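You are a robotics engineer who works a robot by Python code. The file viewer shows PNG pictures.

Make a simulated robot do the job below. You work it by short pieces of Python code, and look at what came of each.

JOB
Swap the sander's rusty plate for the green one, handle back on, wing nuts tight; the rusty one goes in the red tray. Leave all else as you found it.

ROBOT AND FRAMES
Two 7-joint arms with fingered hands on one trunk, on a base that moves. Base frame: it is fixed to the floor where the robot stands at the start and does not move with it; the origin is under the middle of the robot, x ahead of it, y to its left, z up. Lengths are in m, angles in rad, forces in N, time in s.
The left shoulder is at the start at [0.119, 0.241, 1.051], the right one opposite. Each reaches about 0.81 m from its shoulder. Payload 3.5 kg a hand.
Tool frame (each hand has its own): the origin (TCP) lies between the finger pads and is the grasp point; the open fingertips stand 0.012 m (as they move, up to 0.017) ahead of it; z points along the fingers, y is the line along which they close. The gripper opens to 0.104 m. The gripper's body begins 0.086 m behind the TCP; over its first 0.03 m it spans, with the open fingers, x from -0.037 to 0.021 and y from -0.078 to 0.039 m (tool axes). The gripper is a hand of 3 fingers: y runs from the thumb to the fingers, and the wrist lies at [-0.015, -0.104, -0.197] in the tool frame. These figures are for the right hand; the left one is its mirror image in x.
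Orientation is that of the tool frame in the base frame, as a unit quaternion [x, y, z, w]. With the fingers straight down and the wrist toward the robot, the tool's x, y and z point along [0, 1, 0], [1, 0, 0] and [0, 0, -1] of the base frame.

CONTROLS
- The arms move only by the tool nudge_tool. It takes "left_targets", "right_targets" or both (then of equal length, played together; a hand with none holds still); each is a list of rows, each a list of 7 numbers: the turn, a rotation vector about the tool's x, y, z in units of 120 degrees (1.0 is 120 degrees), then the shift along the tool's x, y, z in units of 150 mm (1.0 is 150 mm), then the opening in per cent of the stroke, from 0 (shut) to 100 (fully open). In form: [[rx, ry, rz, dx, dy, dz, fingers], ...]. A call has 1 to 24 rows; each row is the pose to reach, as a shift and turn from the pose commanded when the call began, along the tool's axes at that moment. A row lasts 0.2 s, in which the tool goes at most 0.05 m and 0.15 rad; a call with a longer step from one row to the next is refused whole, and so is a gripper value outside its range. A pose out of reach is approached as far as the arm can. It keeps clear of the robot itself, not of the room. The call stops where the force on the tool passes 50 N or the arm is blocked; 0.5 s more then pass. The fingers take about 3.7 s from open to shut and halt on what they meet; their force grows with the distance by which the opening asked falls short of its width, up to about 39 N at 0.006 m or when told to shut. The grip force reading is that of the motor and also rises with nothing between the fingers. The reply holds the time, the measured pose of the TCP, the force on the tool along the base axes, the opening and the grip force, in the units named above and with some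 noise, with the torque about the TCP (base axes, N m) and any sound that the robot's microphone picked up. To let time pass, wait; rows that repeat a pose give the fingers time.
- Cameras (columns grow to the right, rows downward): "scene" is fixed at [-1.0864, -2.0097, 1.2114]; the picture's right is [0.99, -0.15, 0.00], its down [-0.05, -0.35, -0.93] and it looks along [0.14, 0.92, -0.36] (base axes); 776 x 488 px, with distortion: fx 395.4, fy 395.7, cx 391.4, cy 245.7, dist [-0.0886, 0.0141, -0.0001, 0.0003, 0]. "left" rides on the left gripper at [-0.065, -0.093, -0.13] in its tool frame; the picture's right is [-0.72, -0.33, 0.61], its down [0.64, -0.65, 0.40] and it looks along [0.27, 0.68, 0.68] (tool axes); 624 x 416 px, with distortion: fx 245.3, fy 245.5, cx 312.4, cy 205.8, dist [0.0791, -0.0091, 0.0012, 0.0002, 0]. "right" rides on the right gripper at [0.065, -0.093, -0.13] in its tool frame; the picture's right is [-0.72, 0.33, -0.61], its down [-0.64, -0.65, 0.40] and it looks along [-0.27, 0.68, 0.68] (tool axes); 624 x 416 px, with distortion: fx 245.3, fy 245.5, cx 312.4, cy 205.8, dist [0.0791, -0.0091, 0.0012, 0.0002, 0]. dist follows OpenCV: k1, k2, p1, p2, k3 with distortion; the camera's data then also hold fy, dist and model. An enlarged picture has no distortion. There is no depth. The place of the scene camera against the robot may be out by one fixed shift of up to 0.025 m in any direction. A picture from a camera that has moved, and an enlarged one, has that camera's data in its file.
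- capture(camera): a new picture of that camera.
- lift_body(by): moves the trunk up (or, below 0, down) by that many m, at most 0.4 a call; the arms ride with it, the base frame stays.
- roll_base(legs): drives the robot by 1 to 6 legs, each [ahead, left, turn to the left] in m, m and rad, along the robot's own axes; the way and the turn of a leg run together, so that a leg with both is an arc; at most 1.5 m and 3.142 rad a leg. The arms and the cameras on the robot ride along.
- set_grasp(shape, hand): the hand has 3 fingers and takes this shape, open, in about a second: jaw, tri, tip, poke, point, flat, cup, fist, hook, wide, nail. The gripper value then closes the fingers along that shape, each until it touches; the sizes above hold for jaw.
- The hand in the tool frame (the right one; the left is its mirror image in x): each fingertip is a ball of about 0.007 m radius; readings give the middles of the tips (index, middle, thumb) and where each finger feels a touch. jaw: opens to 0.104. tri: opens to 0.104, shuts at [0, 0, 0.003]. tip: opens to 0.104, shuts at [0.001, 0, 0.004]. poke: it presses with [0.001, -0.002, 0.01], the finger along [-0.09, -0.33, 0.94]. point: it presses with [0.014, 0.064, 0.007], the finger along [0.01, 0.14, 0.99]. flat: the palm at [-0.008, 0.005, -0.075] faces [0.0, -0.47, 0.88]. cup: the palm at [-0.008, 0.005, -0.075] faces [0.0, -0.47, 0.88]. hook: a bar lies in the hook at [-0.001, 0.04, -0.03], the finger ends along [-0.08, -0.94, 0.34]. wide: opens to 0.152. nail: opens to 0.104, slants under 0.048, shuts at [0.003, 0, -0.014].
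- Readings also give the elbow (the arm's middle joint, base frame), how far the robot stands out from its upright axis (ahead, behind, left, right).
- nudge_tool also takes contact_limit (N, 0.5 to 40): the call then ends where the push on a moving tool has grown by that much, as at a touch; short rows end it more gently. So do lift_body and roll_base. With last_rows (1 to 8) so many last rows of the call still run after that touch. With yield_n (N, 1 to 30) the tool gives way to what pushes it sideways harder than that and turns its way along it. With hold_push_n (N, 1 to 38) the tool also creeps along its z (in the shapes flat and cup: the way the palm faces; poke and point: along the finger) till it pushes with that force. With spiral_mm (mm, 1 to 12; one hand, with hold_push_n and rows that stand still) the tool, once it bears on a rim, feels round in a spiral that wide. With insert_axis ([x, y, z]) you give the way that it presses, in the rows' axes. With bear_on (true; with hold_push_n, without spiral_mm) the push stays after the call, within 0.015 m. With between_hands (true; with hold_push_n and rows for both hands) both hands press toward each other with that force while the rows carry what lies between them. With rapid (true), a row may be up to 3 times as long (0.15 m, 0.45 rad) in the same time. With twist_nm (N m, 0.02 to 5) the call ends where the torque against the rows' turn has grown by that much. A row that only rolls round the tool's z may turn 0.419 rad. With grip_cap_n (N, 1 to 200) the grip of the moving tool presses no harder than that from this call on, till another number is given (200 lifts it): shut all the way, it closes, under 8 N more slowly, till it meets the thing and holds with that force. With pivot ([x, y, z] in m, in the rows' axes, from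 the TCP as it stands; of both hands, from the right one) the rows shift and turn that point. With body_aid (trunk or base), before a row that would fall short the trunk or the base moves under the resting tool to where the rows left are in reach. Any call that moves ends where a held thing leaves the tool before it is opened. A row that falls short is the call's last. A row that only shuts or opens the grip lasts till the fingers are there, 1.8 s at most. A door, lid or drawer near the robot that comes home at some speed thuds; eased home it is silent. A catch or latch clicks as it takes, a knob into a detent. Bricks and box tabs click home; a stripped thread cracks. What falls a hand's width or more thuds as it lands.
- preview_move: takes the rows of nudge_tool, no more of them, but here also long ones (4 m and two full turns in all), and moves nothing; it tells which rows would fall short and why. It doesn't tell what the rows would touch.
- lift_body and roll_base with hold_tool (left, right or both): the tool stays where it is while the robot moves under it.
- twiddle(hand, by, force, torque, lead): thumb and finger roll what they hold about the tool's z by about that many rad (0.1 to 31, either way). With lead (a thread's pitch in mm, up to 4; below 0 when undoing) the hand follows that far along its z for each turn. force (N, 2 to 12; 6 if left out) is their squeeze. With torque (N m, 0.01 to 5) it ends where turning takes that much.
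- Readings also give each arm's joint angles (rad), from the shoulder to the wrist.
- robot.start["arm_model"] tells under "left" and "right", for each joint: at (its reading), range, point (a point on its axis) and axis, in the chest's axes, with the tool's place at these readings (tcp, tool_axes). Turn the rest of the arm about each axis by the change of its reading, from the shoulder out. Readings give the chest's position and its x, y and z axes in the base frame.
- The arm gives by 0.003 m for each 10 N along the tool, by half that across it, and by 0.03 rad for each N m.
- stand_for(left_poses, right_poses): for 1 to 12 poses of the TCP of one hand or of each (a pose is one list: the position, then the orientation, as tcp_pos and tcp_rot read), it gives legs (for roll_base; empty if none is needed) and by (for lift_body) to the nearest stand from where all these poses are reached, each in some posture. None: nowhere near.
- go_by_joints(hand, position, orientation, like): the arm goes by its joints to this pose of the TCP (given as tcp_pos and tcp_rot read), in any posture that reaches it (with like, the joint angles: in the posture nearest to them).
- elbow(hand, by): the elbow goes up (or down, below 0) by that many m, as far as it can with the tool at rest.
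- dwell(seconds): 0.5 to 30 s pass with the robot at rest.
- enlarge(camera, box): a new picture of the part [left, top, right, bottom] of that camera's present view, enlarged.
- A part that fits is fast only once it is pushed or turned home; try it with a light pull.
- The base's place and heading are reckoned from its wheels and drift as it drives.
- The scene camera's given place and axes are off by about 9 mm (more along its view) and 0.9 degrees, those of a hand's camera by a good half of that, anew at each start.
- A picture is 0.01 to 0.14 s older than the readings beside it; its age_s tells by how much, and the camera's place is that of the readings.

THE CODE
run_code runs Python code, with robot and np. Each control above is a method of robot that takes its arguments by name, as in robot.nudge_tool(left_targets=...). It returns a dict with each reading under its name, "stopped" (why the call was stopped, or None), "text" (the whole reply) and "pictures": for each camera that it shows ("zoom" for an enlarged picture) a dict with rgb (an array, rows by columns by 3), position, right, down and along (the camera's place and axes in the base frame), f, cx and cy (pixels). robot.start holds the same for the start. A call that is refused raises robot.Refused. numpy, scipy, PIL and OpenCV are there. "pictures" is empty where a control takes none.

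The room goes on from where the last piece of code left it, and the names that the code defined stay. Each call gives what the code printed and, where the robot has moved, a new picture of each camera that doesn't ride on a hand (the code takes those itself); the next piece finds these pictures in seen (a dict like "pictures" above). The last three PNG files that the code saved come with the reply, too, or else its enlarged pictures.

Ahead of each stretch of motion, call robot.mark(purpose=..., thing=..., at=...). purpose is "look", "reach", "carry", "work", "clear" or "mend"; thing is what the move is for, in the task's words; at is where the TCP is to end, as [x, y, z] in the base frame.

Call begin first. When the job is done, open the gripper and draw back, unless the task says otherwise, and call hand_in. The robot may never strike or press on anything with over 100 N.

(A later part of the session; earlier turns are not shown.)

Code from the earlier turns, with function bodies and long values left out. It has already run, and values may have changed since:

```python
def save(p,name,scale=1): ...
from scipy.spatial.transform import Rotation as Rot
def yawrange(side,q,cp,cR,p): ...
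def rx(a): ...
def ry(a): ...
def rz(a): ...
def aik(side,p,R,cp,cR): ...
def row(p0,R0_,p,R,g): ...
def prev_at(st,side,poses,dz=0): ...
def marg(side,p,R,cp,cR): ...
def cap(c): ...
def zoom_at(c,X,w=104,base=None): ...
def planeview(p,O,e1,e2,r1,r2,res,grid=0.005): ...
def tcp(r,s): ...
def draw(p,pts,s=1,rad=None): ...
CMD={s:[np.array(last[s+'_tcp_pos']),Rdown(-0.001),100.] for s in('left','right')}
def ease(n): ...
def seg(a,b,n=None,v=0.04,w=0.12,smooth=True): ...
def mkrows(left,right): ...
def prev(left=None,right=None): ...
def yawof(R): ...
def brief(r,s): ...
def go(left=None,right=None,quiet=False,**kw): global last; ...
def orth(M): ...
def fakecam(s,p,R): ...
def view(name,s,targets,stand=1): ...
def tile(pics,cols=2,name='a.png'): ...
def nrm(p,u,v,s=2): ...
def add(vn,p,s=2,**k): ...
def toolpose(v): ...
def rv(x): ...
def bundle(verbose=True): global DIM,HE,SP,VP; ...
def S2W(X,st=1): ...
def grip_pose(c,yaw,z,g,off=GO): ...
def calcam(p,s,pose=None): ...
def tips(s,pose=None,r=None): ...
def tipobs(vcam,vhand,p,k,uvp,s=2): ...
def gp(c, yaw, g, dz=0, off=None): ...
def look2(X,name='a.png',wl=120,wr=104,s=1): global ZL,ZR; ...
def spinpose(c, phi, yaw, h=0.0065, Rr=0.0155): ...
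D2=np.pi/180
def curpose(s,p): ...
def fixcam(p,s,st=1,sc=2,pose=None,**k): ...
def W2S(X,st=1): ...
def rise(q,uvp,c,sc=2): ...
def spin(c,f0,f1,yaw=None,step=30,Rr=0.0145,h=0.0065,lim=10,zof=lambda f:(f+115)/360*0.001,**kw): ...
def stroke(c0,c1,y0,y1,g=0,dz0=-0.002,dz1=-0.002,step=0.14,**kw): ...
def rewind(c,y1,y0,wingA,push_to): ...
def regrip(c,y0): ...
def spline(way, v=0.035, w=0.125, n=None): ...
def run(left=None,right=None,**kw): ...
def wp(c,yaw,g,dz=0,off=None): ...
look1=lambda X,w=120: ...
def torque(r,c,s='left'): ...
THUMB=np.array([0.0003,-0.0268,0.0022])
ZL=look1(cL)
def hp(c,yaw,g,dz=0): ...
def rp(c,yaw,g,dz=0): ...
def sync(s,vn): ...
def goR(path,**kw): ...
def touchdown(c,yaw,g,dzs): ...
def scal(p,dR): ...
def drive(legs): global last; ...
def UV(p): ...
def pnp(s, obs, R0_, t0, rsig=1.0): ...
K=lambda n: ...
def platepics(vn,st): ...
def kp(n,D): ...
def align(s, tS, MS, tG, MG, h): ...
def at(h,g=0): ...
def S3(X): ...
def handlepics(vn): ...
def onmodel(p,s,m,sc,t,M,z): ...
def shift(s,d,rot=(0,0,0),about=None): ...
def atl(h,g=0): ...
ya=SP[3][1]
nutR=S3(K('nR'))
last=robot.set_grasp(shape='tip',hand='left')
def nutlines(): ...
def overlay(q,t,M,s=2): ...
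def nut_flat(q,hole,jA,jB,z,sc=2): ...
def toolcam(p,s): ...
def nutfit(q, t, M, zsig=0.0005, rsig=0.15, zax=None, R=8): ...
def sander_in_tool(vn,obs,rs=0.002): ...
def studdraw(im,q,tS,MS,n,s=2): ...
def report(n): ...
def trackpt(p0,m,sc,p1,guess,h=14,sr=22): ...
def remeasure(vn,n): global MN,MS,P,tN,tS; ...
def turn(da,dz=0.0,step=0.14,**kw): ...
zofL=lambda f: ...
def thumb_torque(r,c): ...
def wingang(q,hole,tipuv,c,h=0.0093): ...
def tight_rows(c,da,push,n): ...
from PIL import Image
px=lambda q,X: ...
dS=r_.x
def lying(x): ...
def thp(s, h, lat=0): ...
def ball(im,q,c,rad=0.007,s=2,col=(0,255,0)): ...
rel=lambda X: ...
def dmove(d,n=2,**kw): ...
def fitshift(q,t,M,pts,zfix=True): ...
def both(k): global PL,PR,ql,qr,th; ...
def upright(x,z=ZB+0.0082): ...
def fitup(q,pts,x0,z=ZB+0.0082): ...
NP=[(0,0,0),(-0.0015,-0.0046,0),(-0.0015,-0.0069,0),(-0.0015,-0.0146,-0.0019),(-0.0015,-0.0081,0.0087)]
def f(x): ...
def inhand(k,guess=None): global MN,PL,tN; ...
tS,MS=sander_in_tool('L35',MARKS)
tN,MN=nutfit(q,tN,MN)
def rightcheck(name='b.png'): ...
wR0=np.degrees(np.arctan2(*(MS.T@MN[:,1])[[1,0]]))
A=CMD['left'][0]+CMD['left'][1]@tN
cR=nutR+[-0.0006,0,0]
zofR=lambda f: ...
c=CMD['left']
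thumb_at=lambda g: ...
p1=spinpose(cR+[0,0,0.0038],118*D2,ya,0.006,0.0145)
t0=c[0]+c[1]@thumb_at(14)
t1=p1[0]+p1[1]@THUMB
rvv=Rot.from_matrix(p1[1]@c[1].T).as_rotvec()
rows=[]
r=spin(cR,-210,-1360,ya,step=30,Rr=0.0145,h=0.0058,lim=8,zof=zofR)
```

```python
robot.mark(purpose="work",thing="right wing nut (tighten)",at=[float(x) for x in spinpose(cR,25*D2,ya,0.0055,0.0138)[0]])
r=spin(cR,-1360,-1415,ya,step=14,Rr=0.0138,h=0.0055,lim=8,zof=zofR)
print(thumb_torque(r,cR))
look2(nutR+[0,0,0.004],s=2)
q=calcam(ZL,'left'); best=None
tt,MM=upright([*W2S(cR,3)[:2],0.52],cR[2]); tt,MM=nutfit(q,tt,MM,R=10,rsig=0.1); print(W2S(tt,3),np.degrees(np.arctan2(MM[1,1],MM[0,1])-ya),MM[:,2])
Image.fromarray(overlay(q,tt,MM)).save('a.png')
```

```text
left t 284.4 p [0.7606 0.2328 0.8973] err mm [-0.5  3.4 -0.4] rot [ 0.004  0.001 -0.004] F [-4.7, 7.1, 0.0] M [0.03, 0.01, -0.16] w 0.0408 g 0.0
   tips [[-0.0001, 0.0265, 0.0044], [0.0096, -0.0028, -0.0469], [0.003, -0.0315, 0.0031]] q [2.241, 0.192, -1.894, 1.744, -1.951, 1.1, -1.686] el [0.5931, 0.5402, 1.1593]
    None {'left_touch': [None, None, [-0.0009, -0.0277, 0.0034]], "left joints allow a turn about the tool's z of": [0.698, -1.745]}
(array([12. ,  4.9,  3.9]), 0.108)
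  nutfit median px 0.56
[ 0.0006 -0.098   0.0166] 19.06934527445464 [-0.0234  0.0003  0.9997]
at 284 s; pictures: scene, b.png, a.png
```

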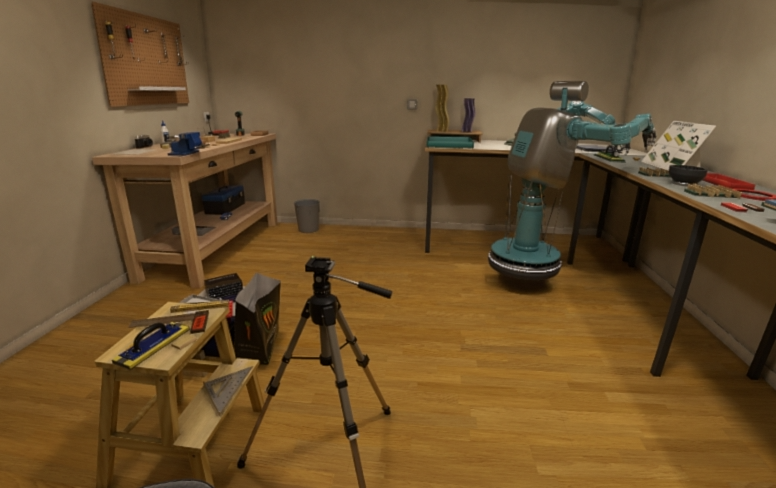

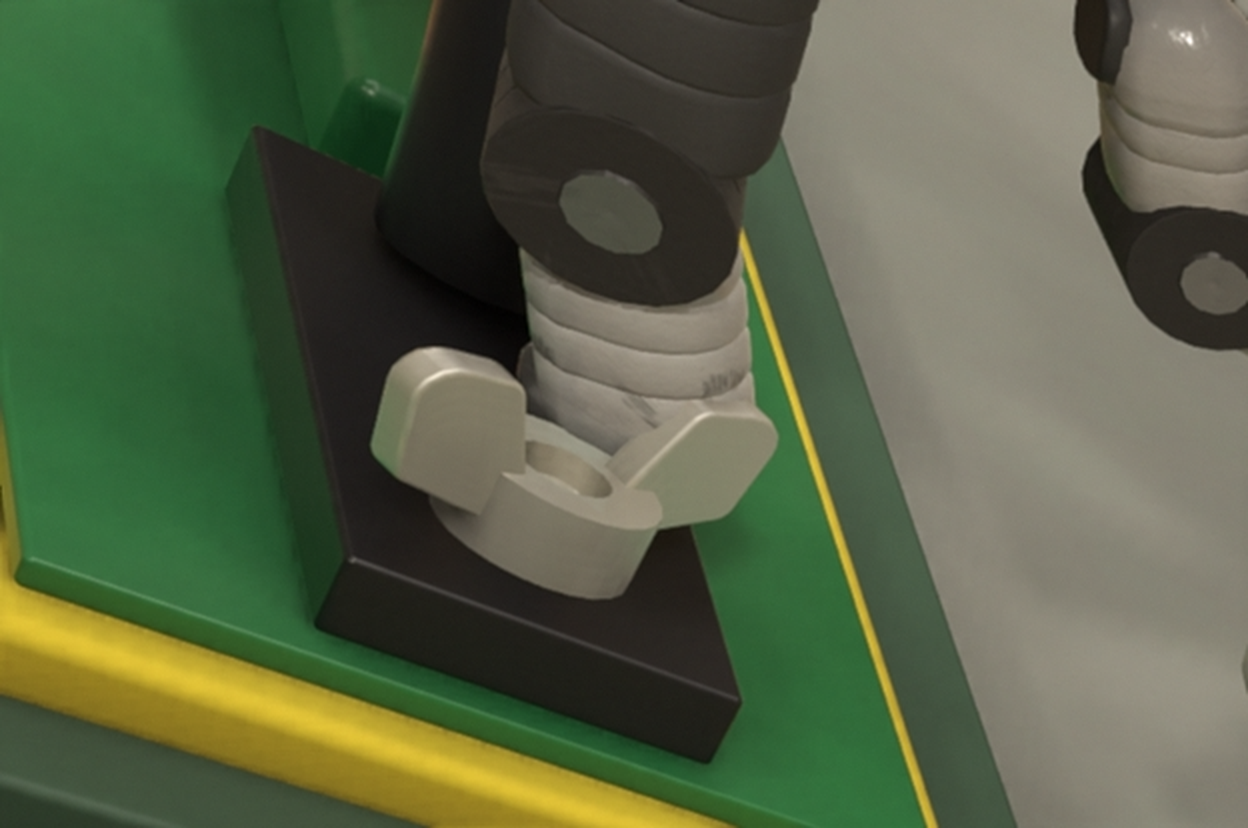

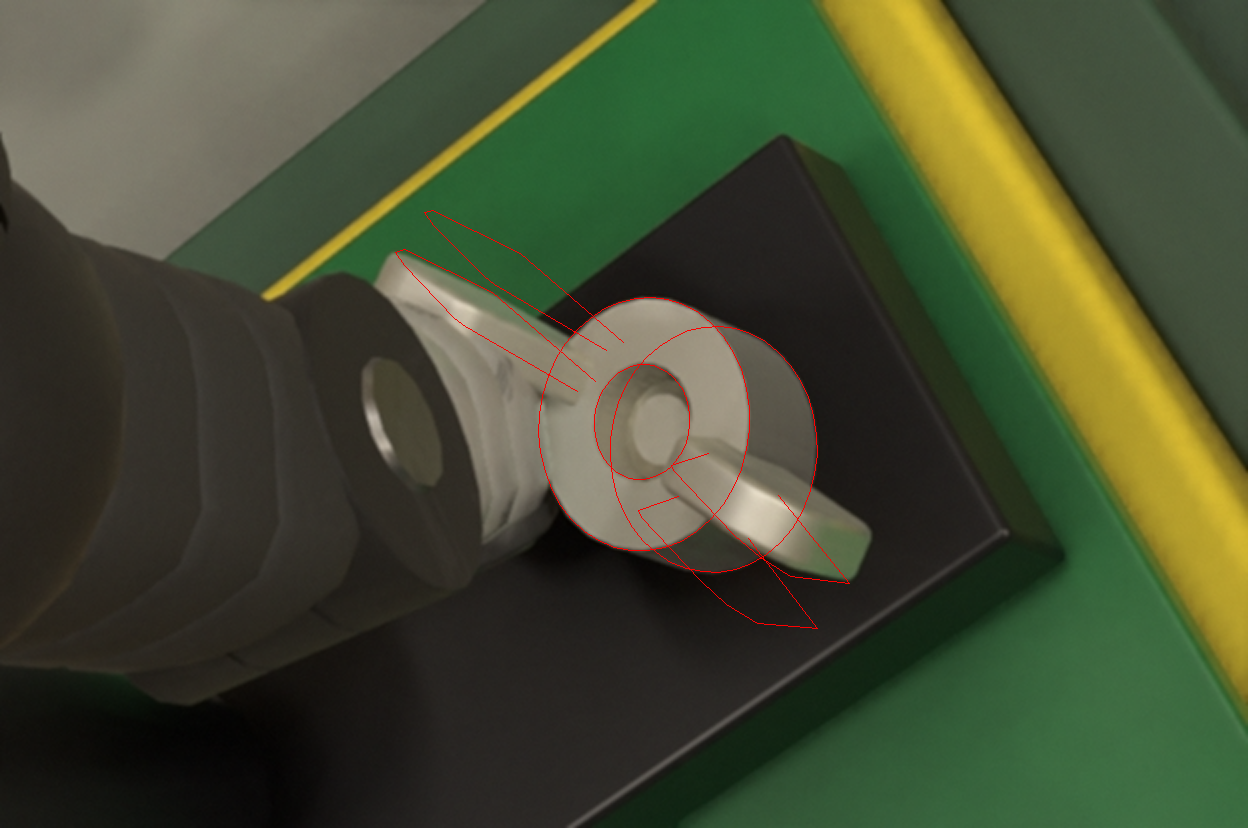

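```python
COFF=np.array([0.0,-0.0007,0.0072]); cR=nutR+rz(np.array(ya))@[0.0,-0.0006,0]
cp=lambda c,deg,g,dz=0: gp(c,ya+deg*D2,g,dz,COFF)
c=CMD['left']
w1=shift('left',[-0.004,0.007,0.002]); w2=shift('left',[-0.009,0.007,0.016]); w2[2]=34
w3=cp(cR+rz(np.array(ya))@[0.008,0.003,0],45,18,0.019); w4=cp(cR,72,14,0.016); w5=cp(cR,75,14,0.009)
path=spline([c,w1,w2,w3,w4,w5],v=0.010,w=0.135); print(len(path))
prev(path+[cp(cR,75,14),cp(cR,20,14),cp(cR,-40,14)])
robot.mark(purpose="reach",thing="right wing nut (grip both wings)",at=[float(x) for x in cp(cR,75,14)[0]])
r=go(path,grip_cap_n=25)
def seatfit(c,wdeg,name='a.png',rsig=0.03):
    global q,tt,MM
    z=look1(c+[0,0,0.003]); q=calcam(z,'left'); tt,MM=upright([*W2S(c,3)[:2],wdeg*D2],c[2]); tt,MM=nutfit(q,tt,MM,R=12,rsig=rsig)
    Rt=np.c_[q['right'],q['down'],q['along']]@HE['left'][1].T; pt=q['position']-Rt@HE['left'][0]
    print('nut',W2S(tt,3),'wing',round(float(np.degrees(np.arctan2(MM[1,1],MM[0,1])-ya)),1),'in tool',Rt.T@(tt-pt))
    Image.fromarray(overlay(q,tt,MM)).save(name); return Rt.T@(tt-pt)
nt=seatfit(cR,30); save(zoom_at('right',nutR+[0,0,0.015],170),'b.png',2)
```

```text
20
every row is in reach
left fingertips at the last pose, as now bent (base frame): [[0.738, 0.212, 0.893], [0.727, 0.244, 0.942], [0.708, 0.261, 0.891]]
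left t 288.8 p [0.7229 0.235  0.9044] err mm [ 0.4  0.9 -0.2] rot [-0.001 -0.004 -0.003] F [-0.8, 0.2, -0.6] M [-0.04, 0.04, 0.02] w 0.0165 g 0.0
   tips [[0.0002, 0.0144, 0.0036], [0.0096, -0.0028, -0.0469], [0.0006, -0.0146, 0.0021]] q [2.124, -0.232, -1.752, 1.248, -1.689, 1.983, -0.728] el [0.5847, 0.4168, 1.1224]
    None {"left joints allow a turn about the tool's z of": [2.094, -0.349]}
  nutfit median px 0.49
nut [-0.0018 -0.098   0.0163] wing 31.9 in tool [ 0.0016 -0.0038  0.0152]
at 289 s; pictures: scene, a.png, b.png
```

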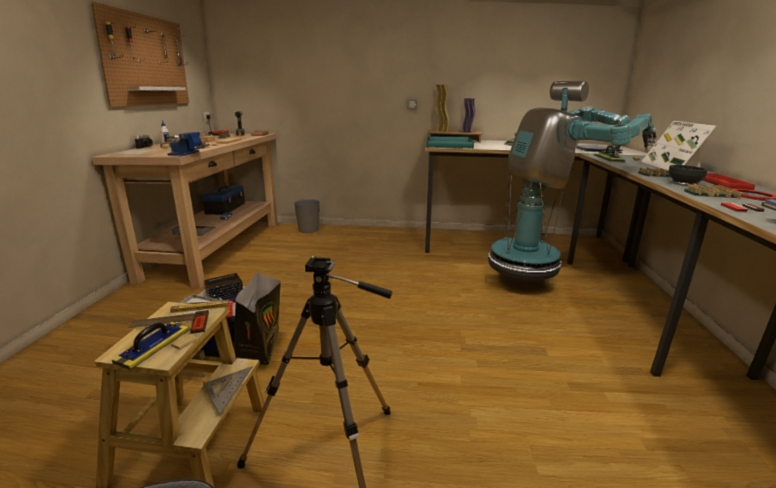

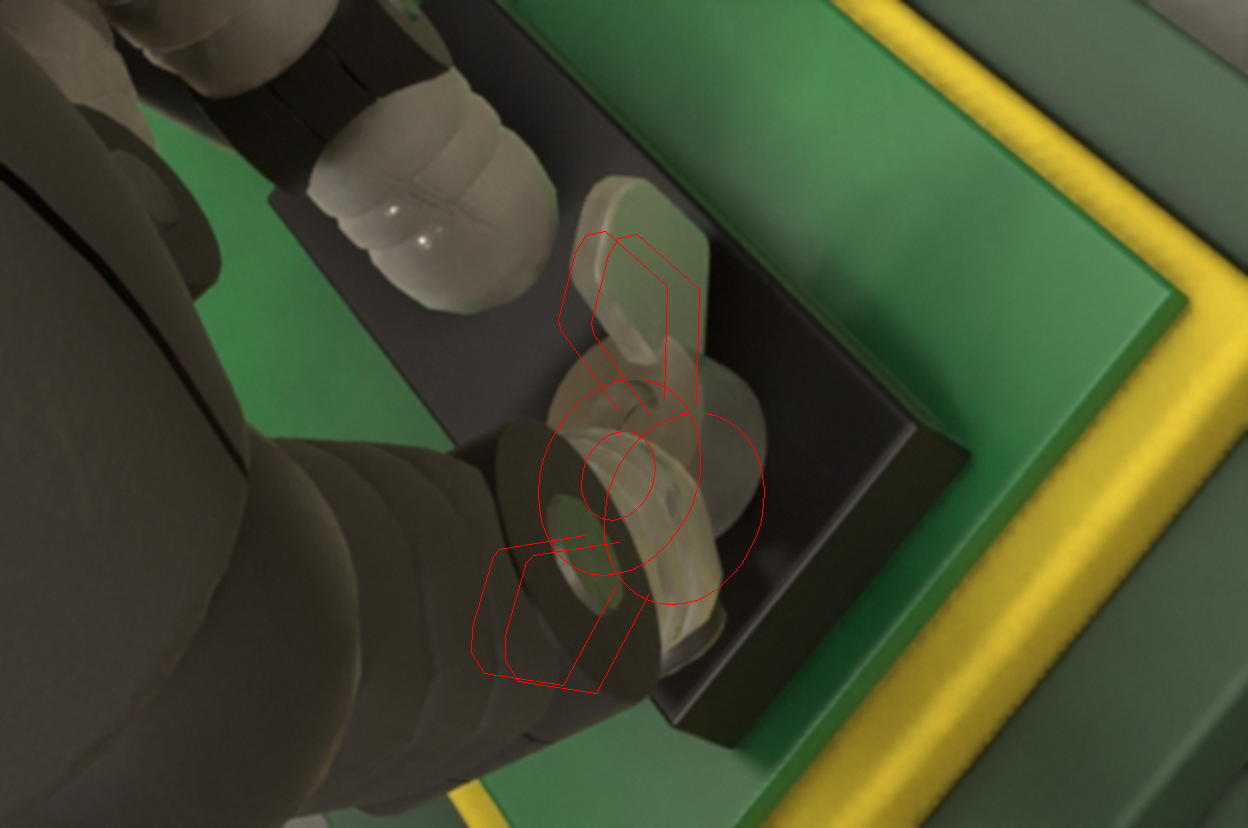

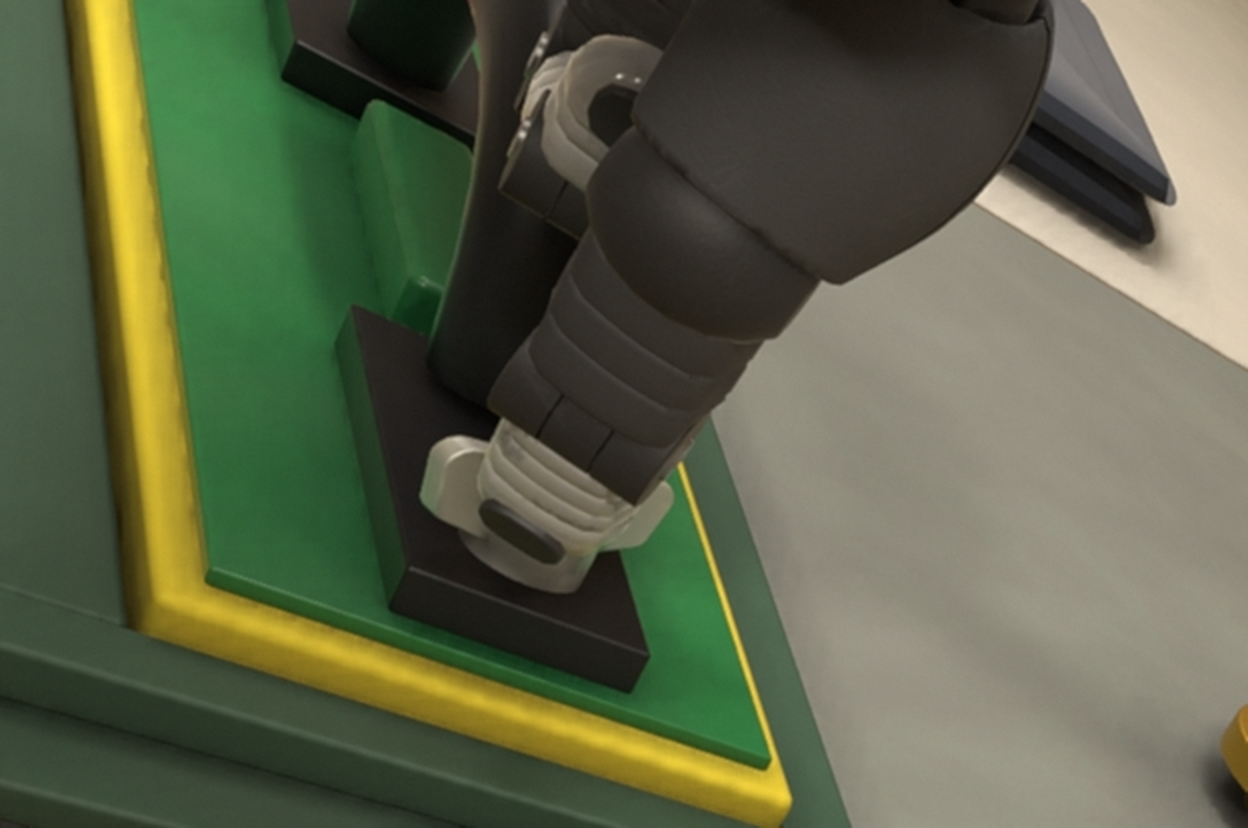

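```python
x=fitup(q,list(zip(NP[1:],[(655,363),(668,336),(709,240),(599,277)])),[0,-0.0975,210*D2],z=cR[2]); tt,MM=upright(x,cR[2])
def intool(q,X):
    Rt=np.c_[q['right'],q['down'],q['along']]@HE['left'][1].T; pt=q['position']-Rt@HE['left'][0]; return Rt.T@(X-pt),pt,Rt
nt,pt,Rt=intool(q,tt); D=tt-(pt+Rt@COFF); print(nt,'move',D*1000)
if np.linalg.norm(D[:2])<0.003:
    p,R,g=CMD['left']
    r=go([[p+np.r_[D[:2]*min(1,2*s),D[2]*s],R,14] for s in(0.33,0.66,1)],contact_limit=4); print(r.get('left_touch'))
    save(look1(cR),'a.png',2); save(zoom_at('right',nutR+[0,0,0.015],170),'b.png',2)
```

```text
[ 0.0009 -0.0954  3.6622] 209.8288822013097 [ 1.9  0.9 -2.3 -2.7  0.4  1.7  0.   0.1]
[-0.0004 -0.0006  0.0154] move [ 0.7134  0.3047 -8.2144]
left t 289.7 p [0.7243 0.2341 0.8958] err mm [ 1.1 -0.3 -0.6] rot [-0.001 -0.004 -0.003] F [0.1, -0.1, 0.0] M [0.01, -0.02, 0.04] w 0.0165 g 0.0
   tips [[0.0002, 0.0144, 0.0036], [0.0096, -0.0028, -0.0469], [0.0006, -0.0146, 0.0021]] q [2.11, -0.236, -1.763, 1.248, -1.696, 1.97, -0.721] el [0.5885, 0.4141, 1.1192]
    None {"left joints allow a turn about the tool's z of": [2.094, -0.349]}
None
at 290 s; pictures: scene, a.png, b.png
```

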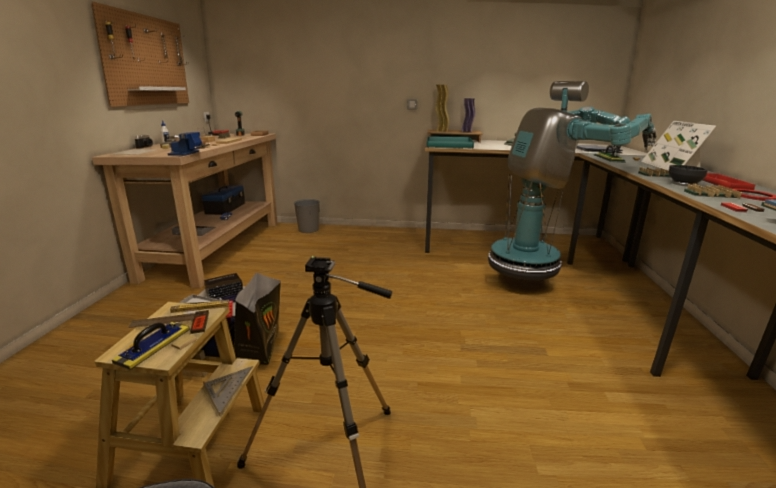

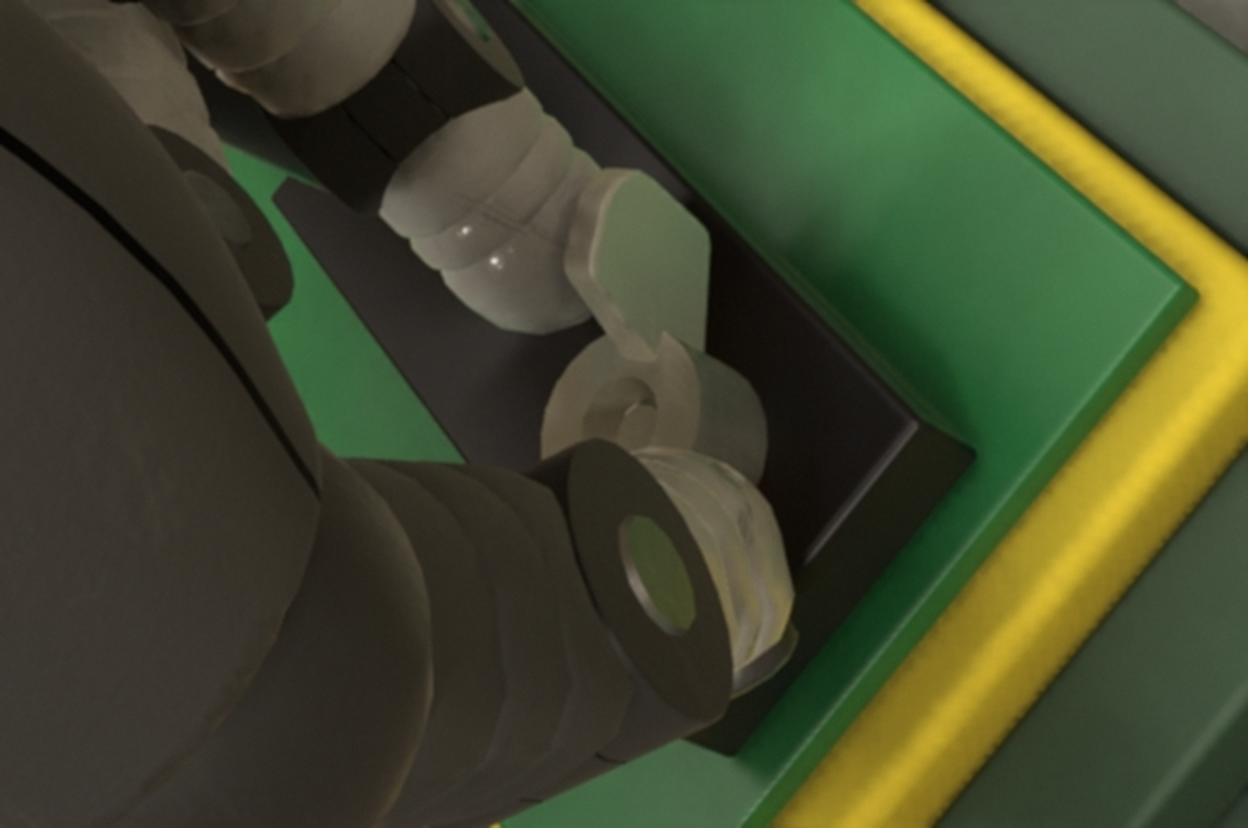

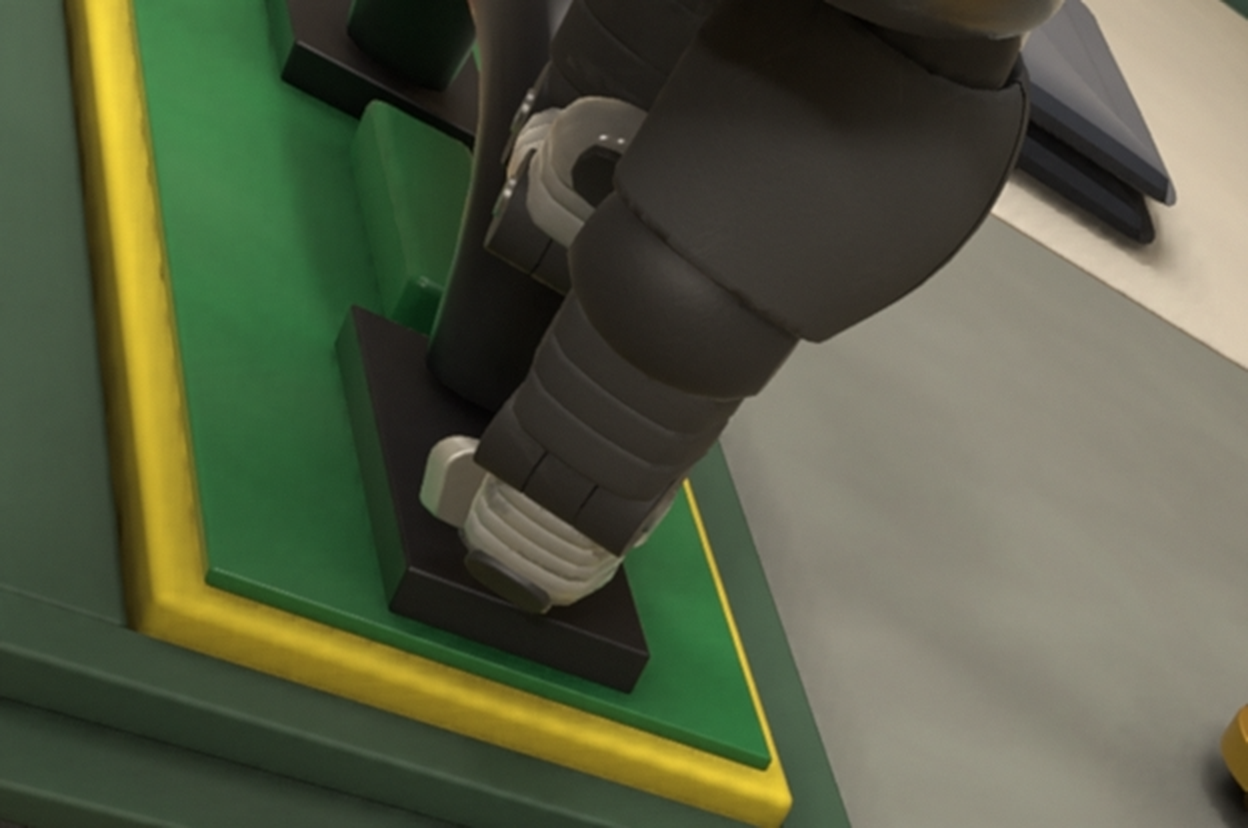

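```python
robot.mark(purpose="work",thing="right wing nut (tighten)",at=[float(x) for x in CMD['left'][0]])
p,R,g=CMD['left']; r=go([[p,R,0]],grip_cap_n=14); print(r.get('left_touch'))
def twist(deg,n,lim,d=(0,0,0)):
    A=CMD['left'][0]+CMD['left'][1]@COFF
    r=go([shift('left',np.array(d)*i/n,(0,0,deg*D2*i/n),A) for i in range(1,n+1)],twist_nm=lim)
    p,R=tcp(r,'left'); print('heading',np.degrees(np.arctan2(R[1,1],R[0,1])-ya)); return r
r=twist(-56,8,0.24,d=(-0.0004,-0.0005,0))
look2(nutR+[0,0,0.004],s=2)
```

```text
left t 291.0 p [0.7234 0.2353 0.8973] err mm [0.2 0.9 0.9] rot [-0.004 -0.001 -0.001] F [-0.6, 3.6, 0.7] M [-0.07, 0.07, 0.03] w 0.01 g 14.3
   tips [[-0.0017, 0.0072, 0.0025], [0.0091, -0.0031, -0.0524], [-0.0012, -0.0069, 0.0016]] q [2.11, -0.232, -1.761, 1.25, -1.695, 1.972, -0.719] el [0.5903, 0.4136, 1.1194]
    None {'left_mean force': [-0.83, 1.07, 0.37], 'left_touch': [[-0.004, 0.0045, 0.0026], None, [-0.0004, -0.0085, 0.0091]], "left joints allow a turn about the tool's z of": [2.094, -0.349]}
[[-0.004, 0.0045, 0.0026], None, [-0.0004, -0.0085, 0.0091]]
left t 293.0 p [0.7236 0.2354 0.8979] err mm [0.8 1.6 1.5] rot [0.001 0.003 0.006] F [0.0, 6.1, 3.1] M [0.06, 0.08, 0.21] w 0.0064 g 13.8
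   tips [[-0.0009, 0.0094, 0.0039], [0.0095, -0.0025, -0.0583], [-0.0062, -0.0068, 0.0016]] q [2.121, 0.124, -1.717, 1.813, -2.026, 1.545, -1.344] el [0.6043, 0.5196, 1.1279]
    None {'left_touch': [[-0.0035, 0.0069, 0.0042], None, [-0.0009, -0.0077, 0.0076]], "left joints allow a turn about the tool's z of": [1.222, -1.571]}
heading 19.32485626325417
at 293 s; pictures: scene, a.png, b.png
```

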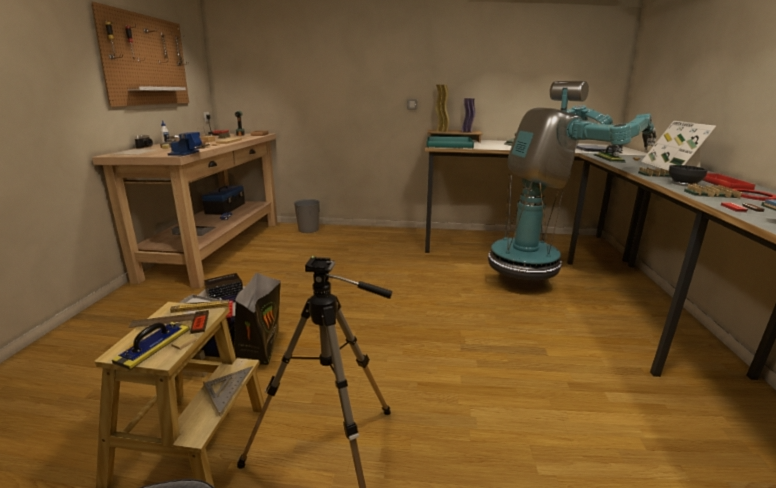

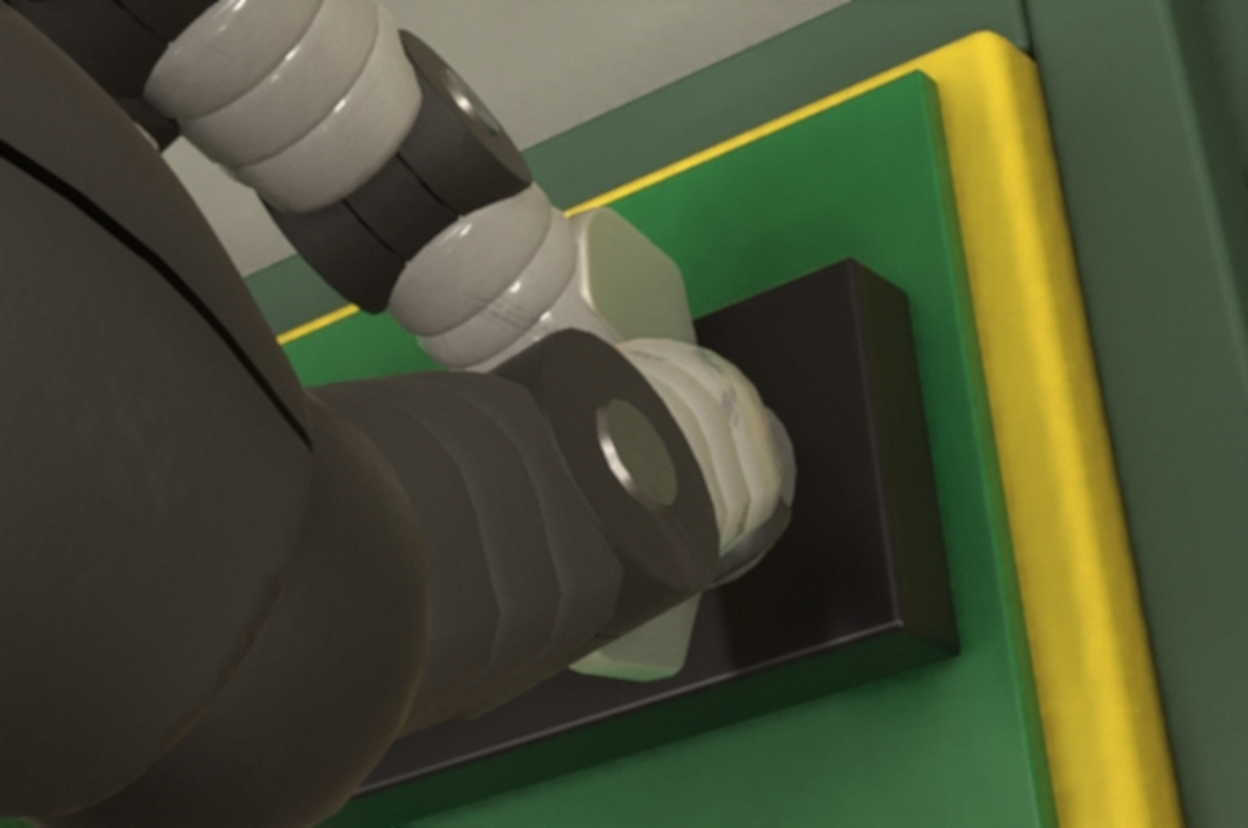

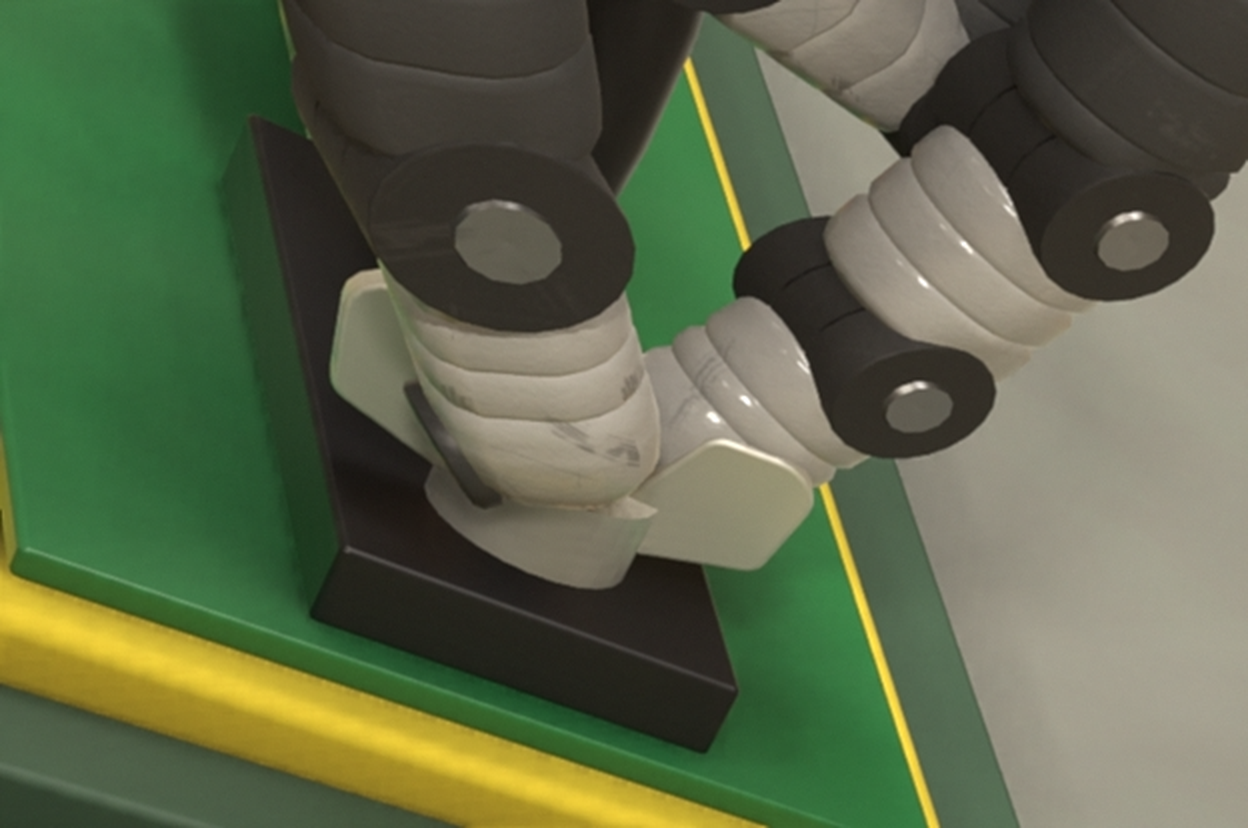

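```python
r=twist(-38,6,0.10,d=(0,0.001,0))
print(r['text'][:200])
look2(nutR+[0,0,0.004],s=2)
```

```text
left t 295.0 p [0.7255 0.2377 0.8975] err mm [2.5 3.1 1.1] rot [0.01  0.001 0.088] F [1.1, 2.2, -0.7] M [0.06, 0.11, 0.21] w 0.0065 g 14.1
   tips [[-0.0009, 0.0094, 0.0039], [0.0095, -0.0025, -0.0583], [-0.0096, -0.0073, 0.0009]] q [2.089, 0.335, -1.703, 1.904, -2.033, 1.145, -1.92] el [0.5989, 0.5804, 1.1158]
    stopped in row 6 (left hand): the torque grew by the amount asked; the commanded pose is now the measured one {'left_touch': [[-0.0048, 0.009, 0.0014], None, [-0.0068, -0.0079, 0.0047]], "left joints allow a turn about the tool's z of": [0.698, -2.269], 'stopped in row 6 (left hand)': 'the torque grew by the amount asked; the commanded pose is now the measured one'}
heading -13.988795893673267
clock: 295.0
left_tcp_pos: [0.7255, 0.2377, 0.8975]
left_tcp_rot: [0.863, 0.505, 0.017, 0.021]
left_force: [1.1, 2.2, -0.7]
left_moment: [0.06, 0.11, 0.21]
left_gripper_width: 0.0065
left_grasp_force:
at 295 s; pictures: scene, a.png, b.png
```

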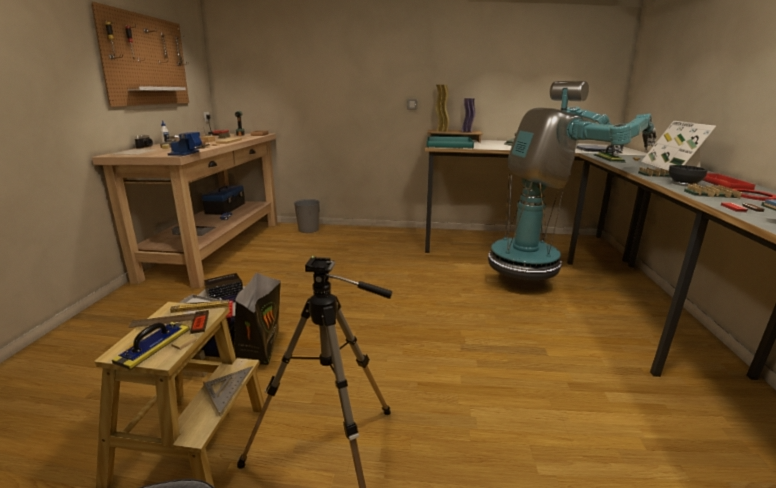

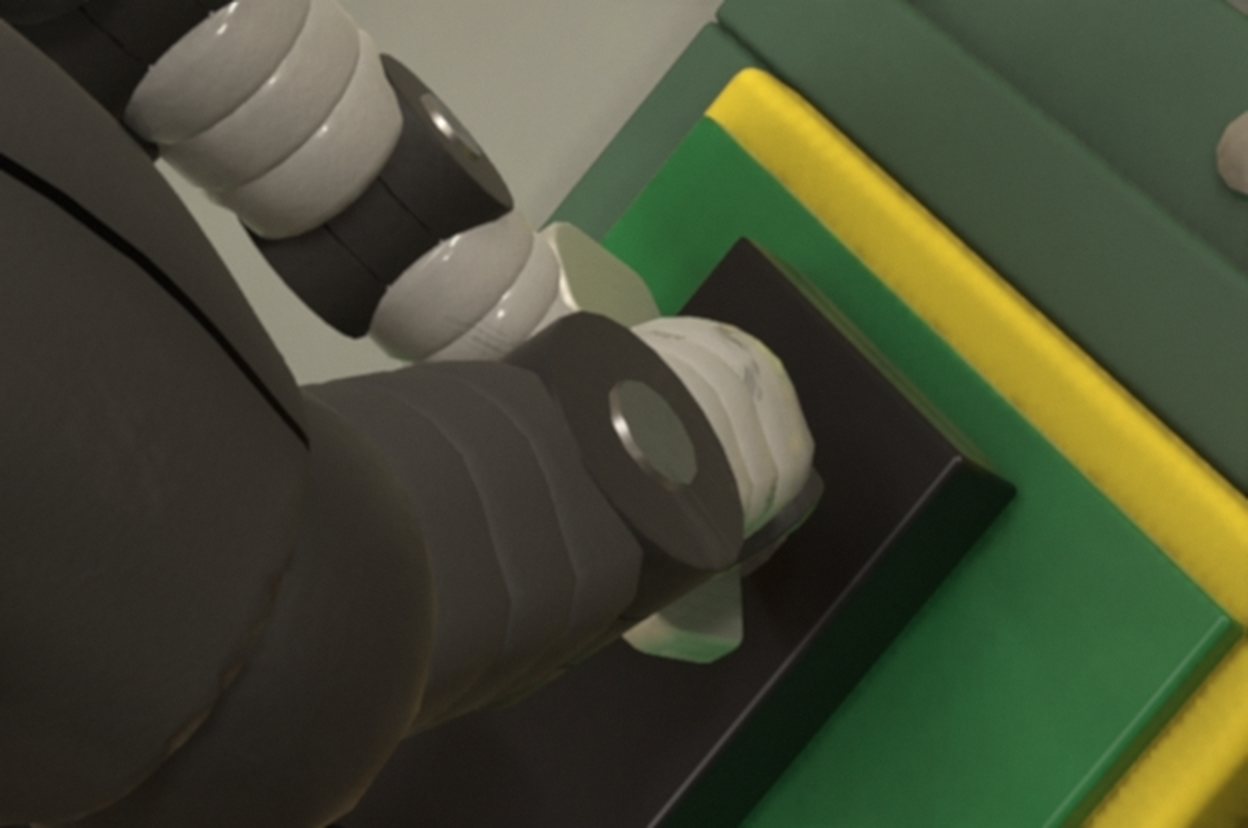

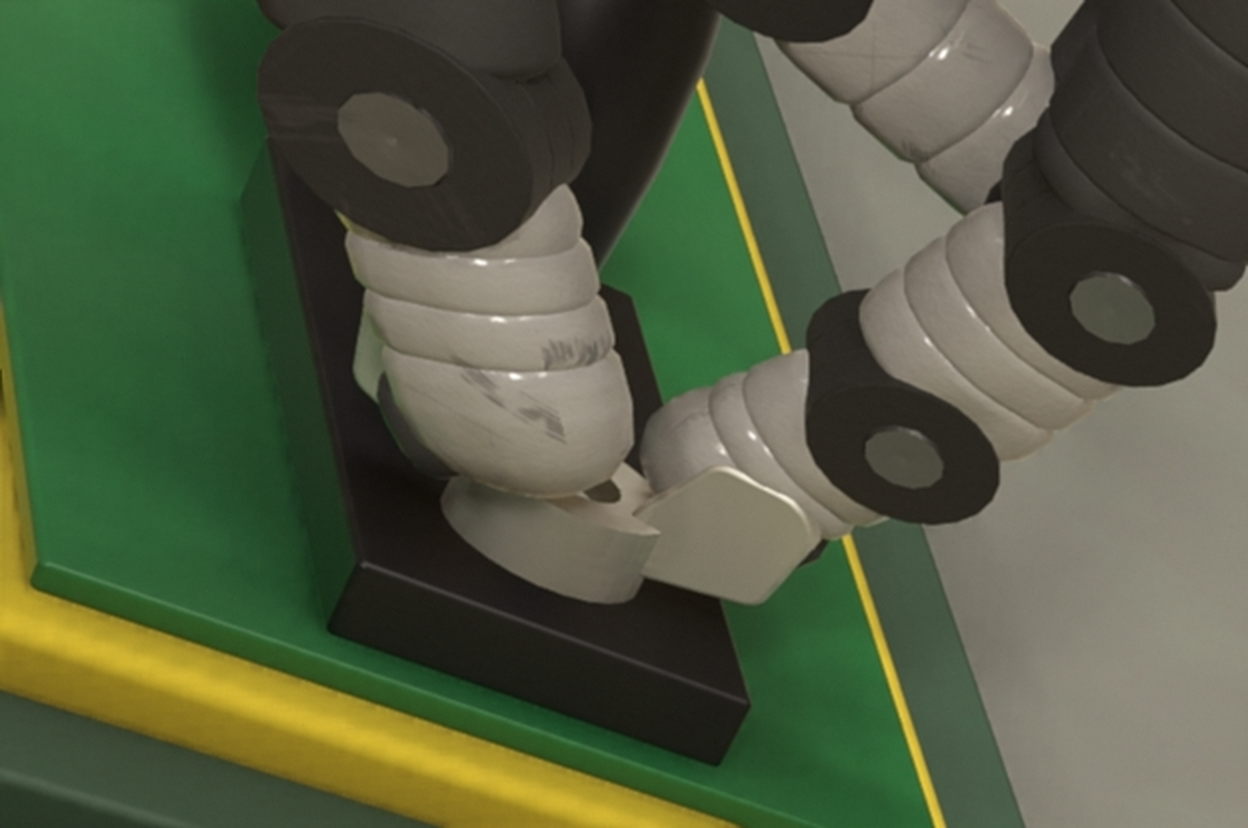

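```python
q=calcam(ZR,'right'); q['position']=q['position']-dS
WP=[(0.0015,0.0069,0),(0.0015,0.0069,-0.0049),(0.0015,0.0146,-0.0019),(0.0015,0.0081,0.0087),(0.0015,0.0158,0.0066)]
x=fitup(q,list(zip(WP,[(658,532),(645,578),(760,603),(712,470),(811,530)]))+[((0.0015,-0.0146,-0.0019),(355,378))],[0,-0.0975,-0.5],z=cR[2])
tt,MM=upright(x,cR[2]); Image.fromarray(overlay(q,tt,MM)).save('a.png')
x0=fitup(q,list(zip(WP,[(657,512),(637,553),(755,570),(714,442),(811,492)]))+[((0.0015,-0.0146,-0.0019),(335,388))],[0,-0.0975,-0.3],z=cR[2])
print([ (k,v) for k,v in last.items() if k not in robot.start and k not in('text',)])
```

```text
[ 0.0005 -0.1007 -0.3875] -22.204101368727972 [ 5.3 -0.9 -3.5 -3.9 -4.1  1.   6.7 -7.4 -1.   9.3 -3.   1.6]
[-0.0002 -0.0989 -0.0664] -3.8030636166256815 [ 2.2 -4.2  0.6 -2.3 -1.  -1.8  0.6 -4.3 -3.1 10.1  0.3  2.8]
[('left_touch', [[-0.0048, 0.009, 0.0014], None, [-0.0068, -0.0079, 0.0047]]), ("left joints allow a turn about the tool's z of", [0.698, -2.269]), ('stopped in row 6 (left hand)', 'the torque grew by the amount asked; the commanded pose is now the measured one')]
at 295 s; pictures: a.png
```

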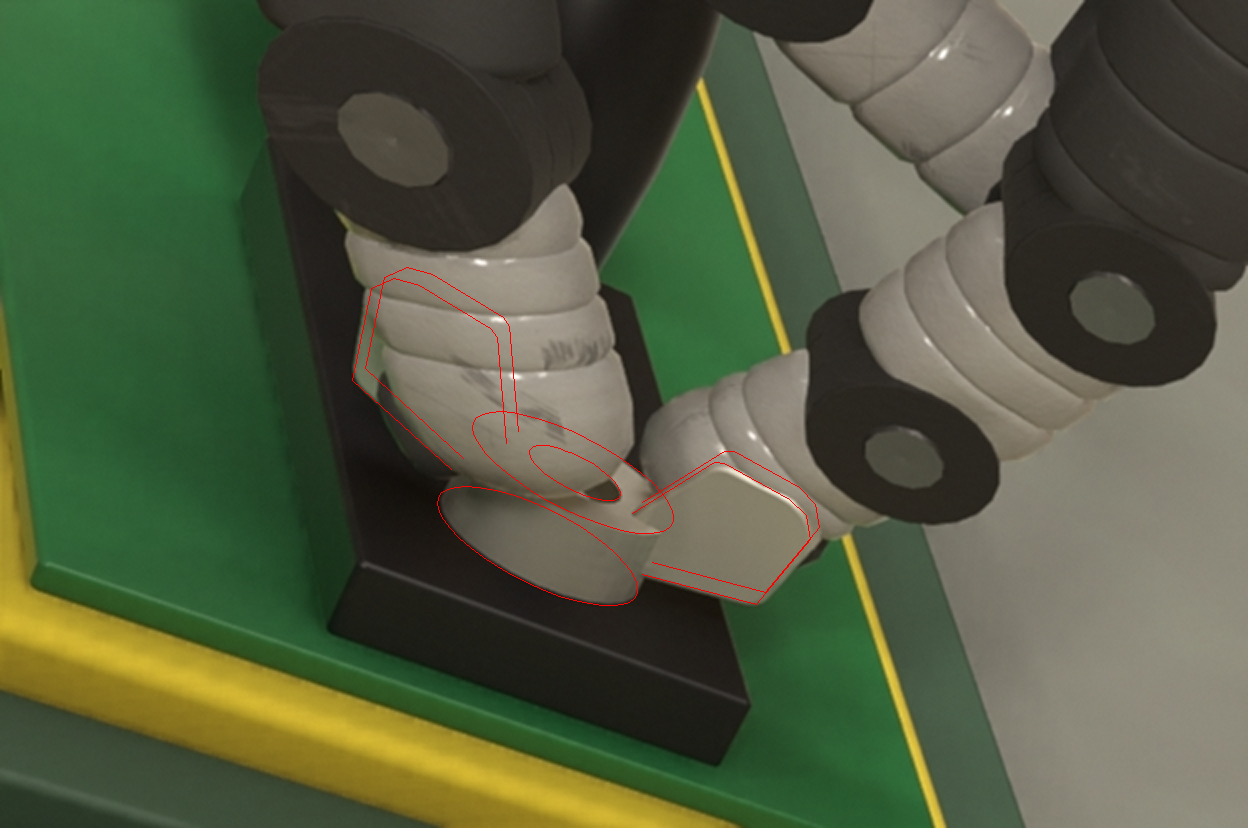

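```python
p,R,g=CMD['left']; r=go([[p,R,13]],grip_cap_n=25); print(r.get('left_touch'))
r=twist(-22,4,0.16,d=(0,-0.002,-0.0007)); print(r.get('left_touch'))
look2(nutR+[0,0,0.004],s=2)
```

```text
left t 296.1 p [0.7253 0.2372 0.8979] err mm [-0.2 -0.5  0.4] rot [-0.002 -0.001  0.003] F [-0.1, -0.4, 0.5] M [0.01, 0.03, 0.36] w 0.014 g 0.1
   tips [[-0.0002, 0.0129, 0.0026], [0.0078, -0.0026, -0.0485], [-0.0079, -0.0106, 0.0009]] q [2.087, 0.333, -1.703, 1.904, -2.035, 1.147, -1.915] el [0.5989, 0.5804, 1.1158]
    None {'left_mean force': [1.0, 1.53, 0.32], 'left_touch': [[-0.0057, 0.012, 0.0017], None, [-0.003, -0.0107, 0.0011]], "left joints allow a turn about the tool's z of": [0.698, -2.269]}
[[-0.0057, 0.012, 0.0017], None, [-0.003, -0.0107, 0.0011]]
left t 297.4 p [0.7162 0.2273 0.8982] err mm [-8.7 -8.4  1.4] rot [-0.012  0.003 -0.005] F [-12.1, -12.7, 1.0] M [0.0, 0.05, 0.3] w 0.0157 g 0.0
   tips [[-0.0001, 0.0138, 0.004], [0.0077, -0.0029, -0.0482], [0.0012, -0.0163, 0.0034]] q [2.044, 0.401, -1.676, 1.852, -1.841, 0.909, -2.435] el [0.5953, 0.6005, 1.1053]
    None {'left_touch': [None, None, [0.0062, -0.0176, 0.0018]], "left joints allow a turn about the tool's z of": [0.175, -2.618]}
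heading -36.21368529440979
[None, None, [0.0062, -0.0176, 0.0018]]
at 297 s; pictures: scene, a.png, b.png
```

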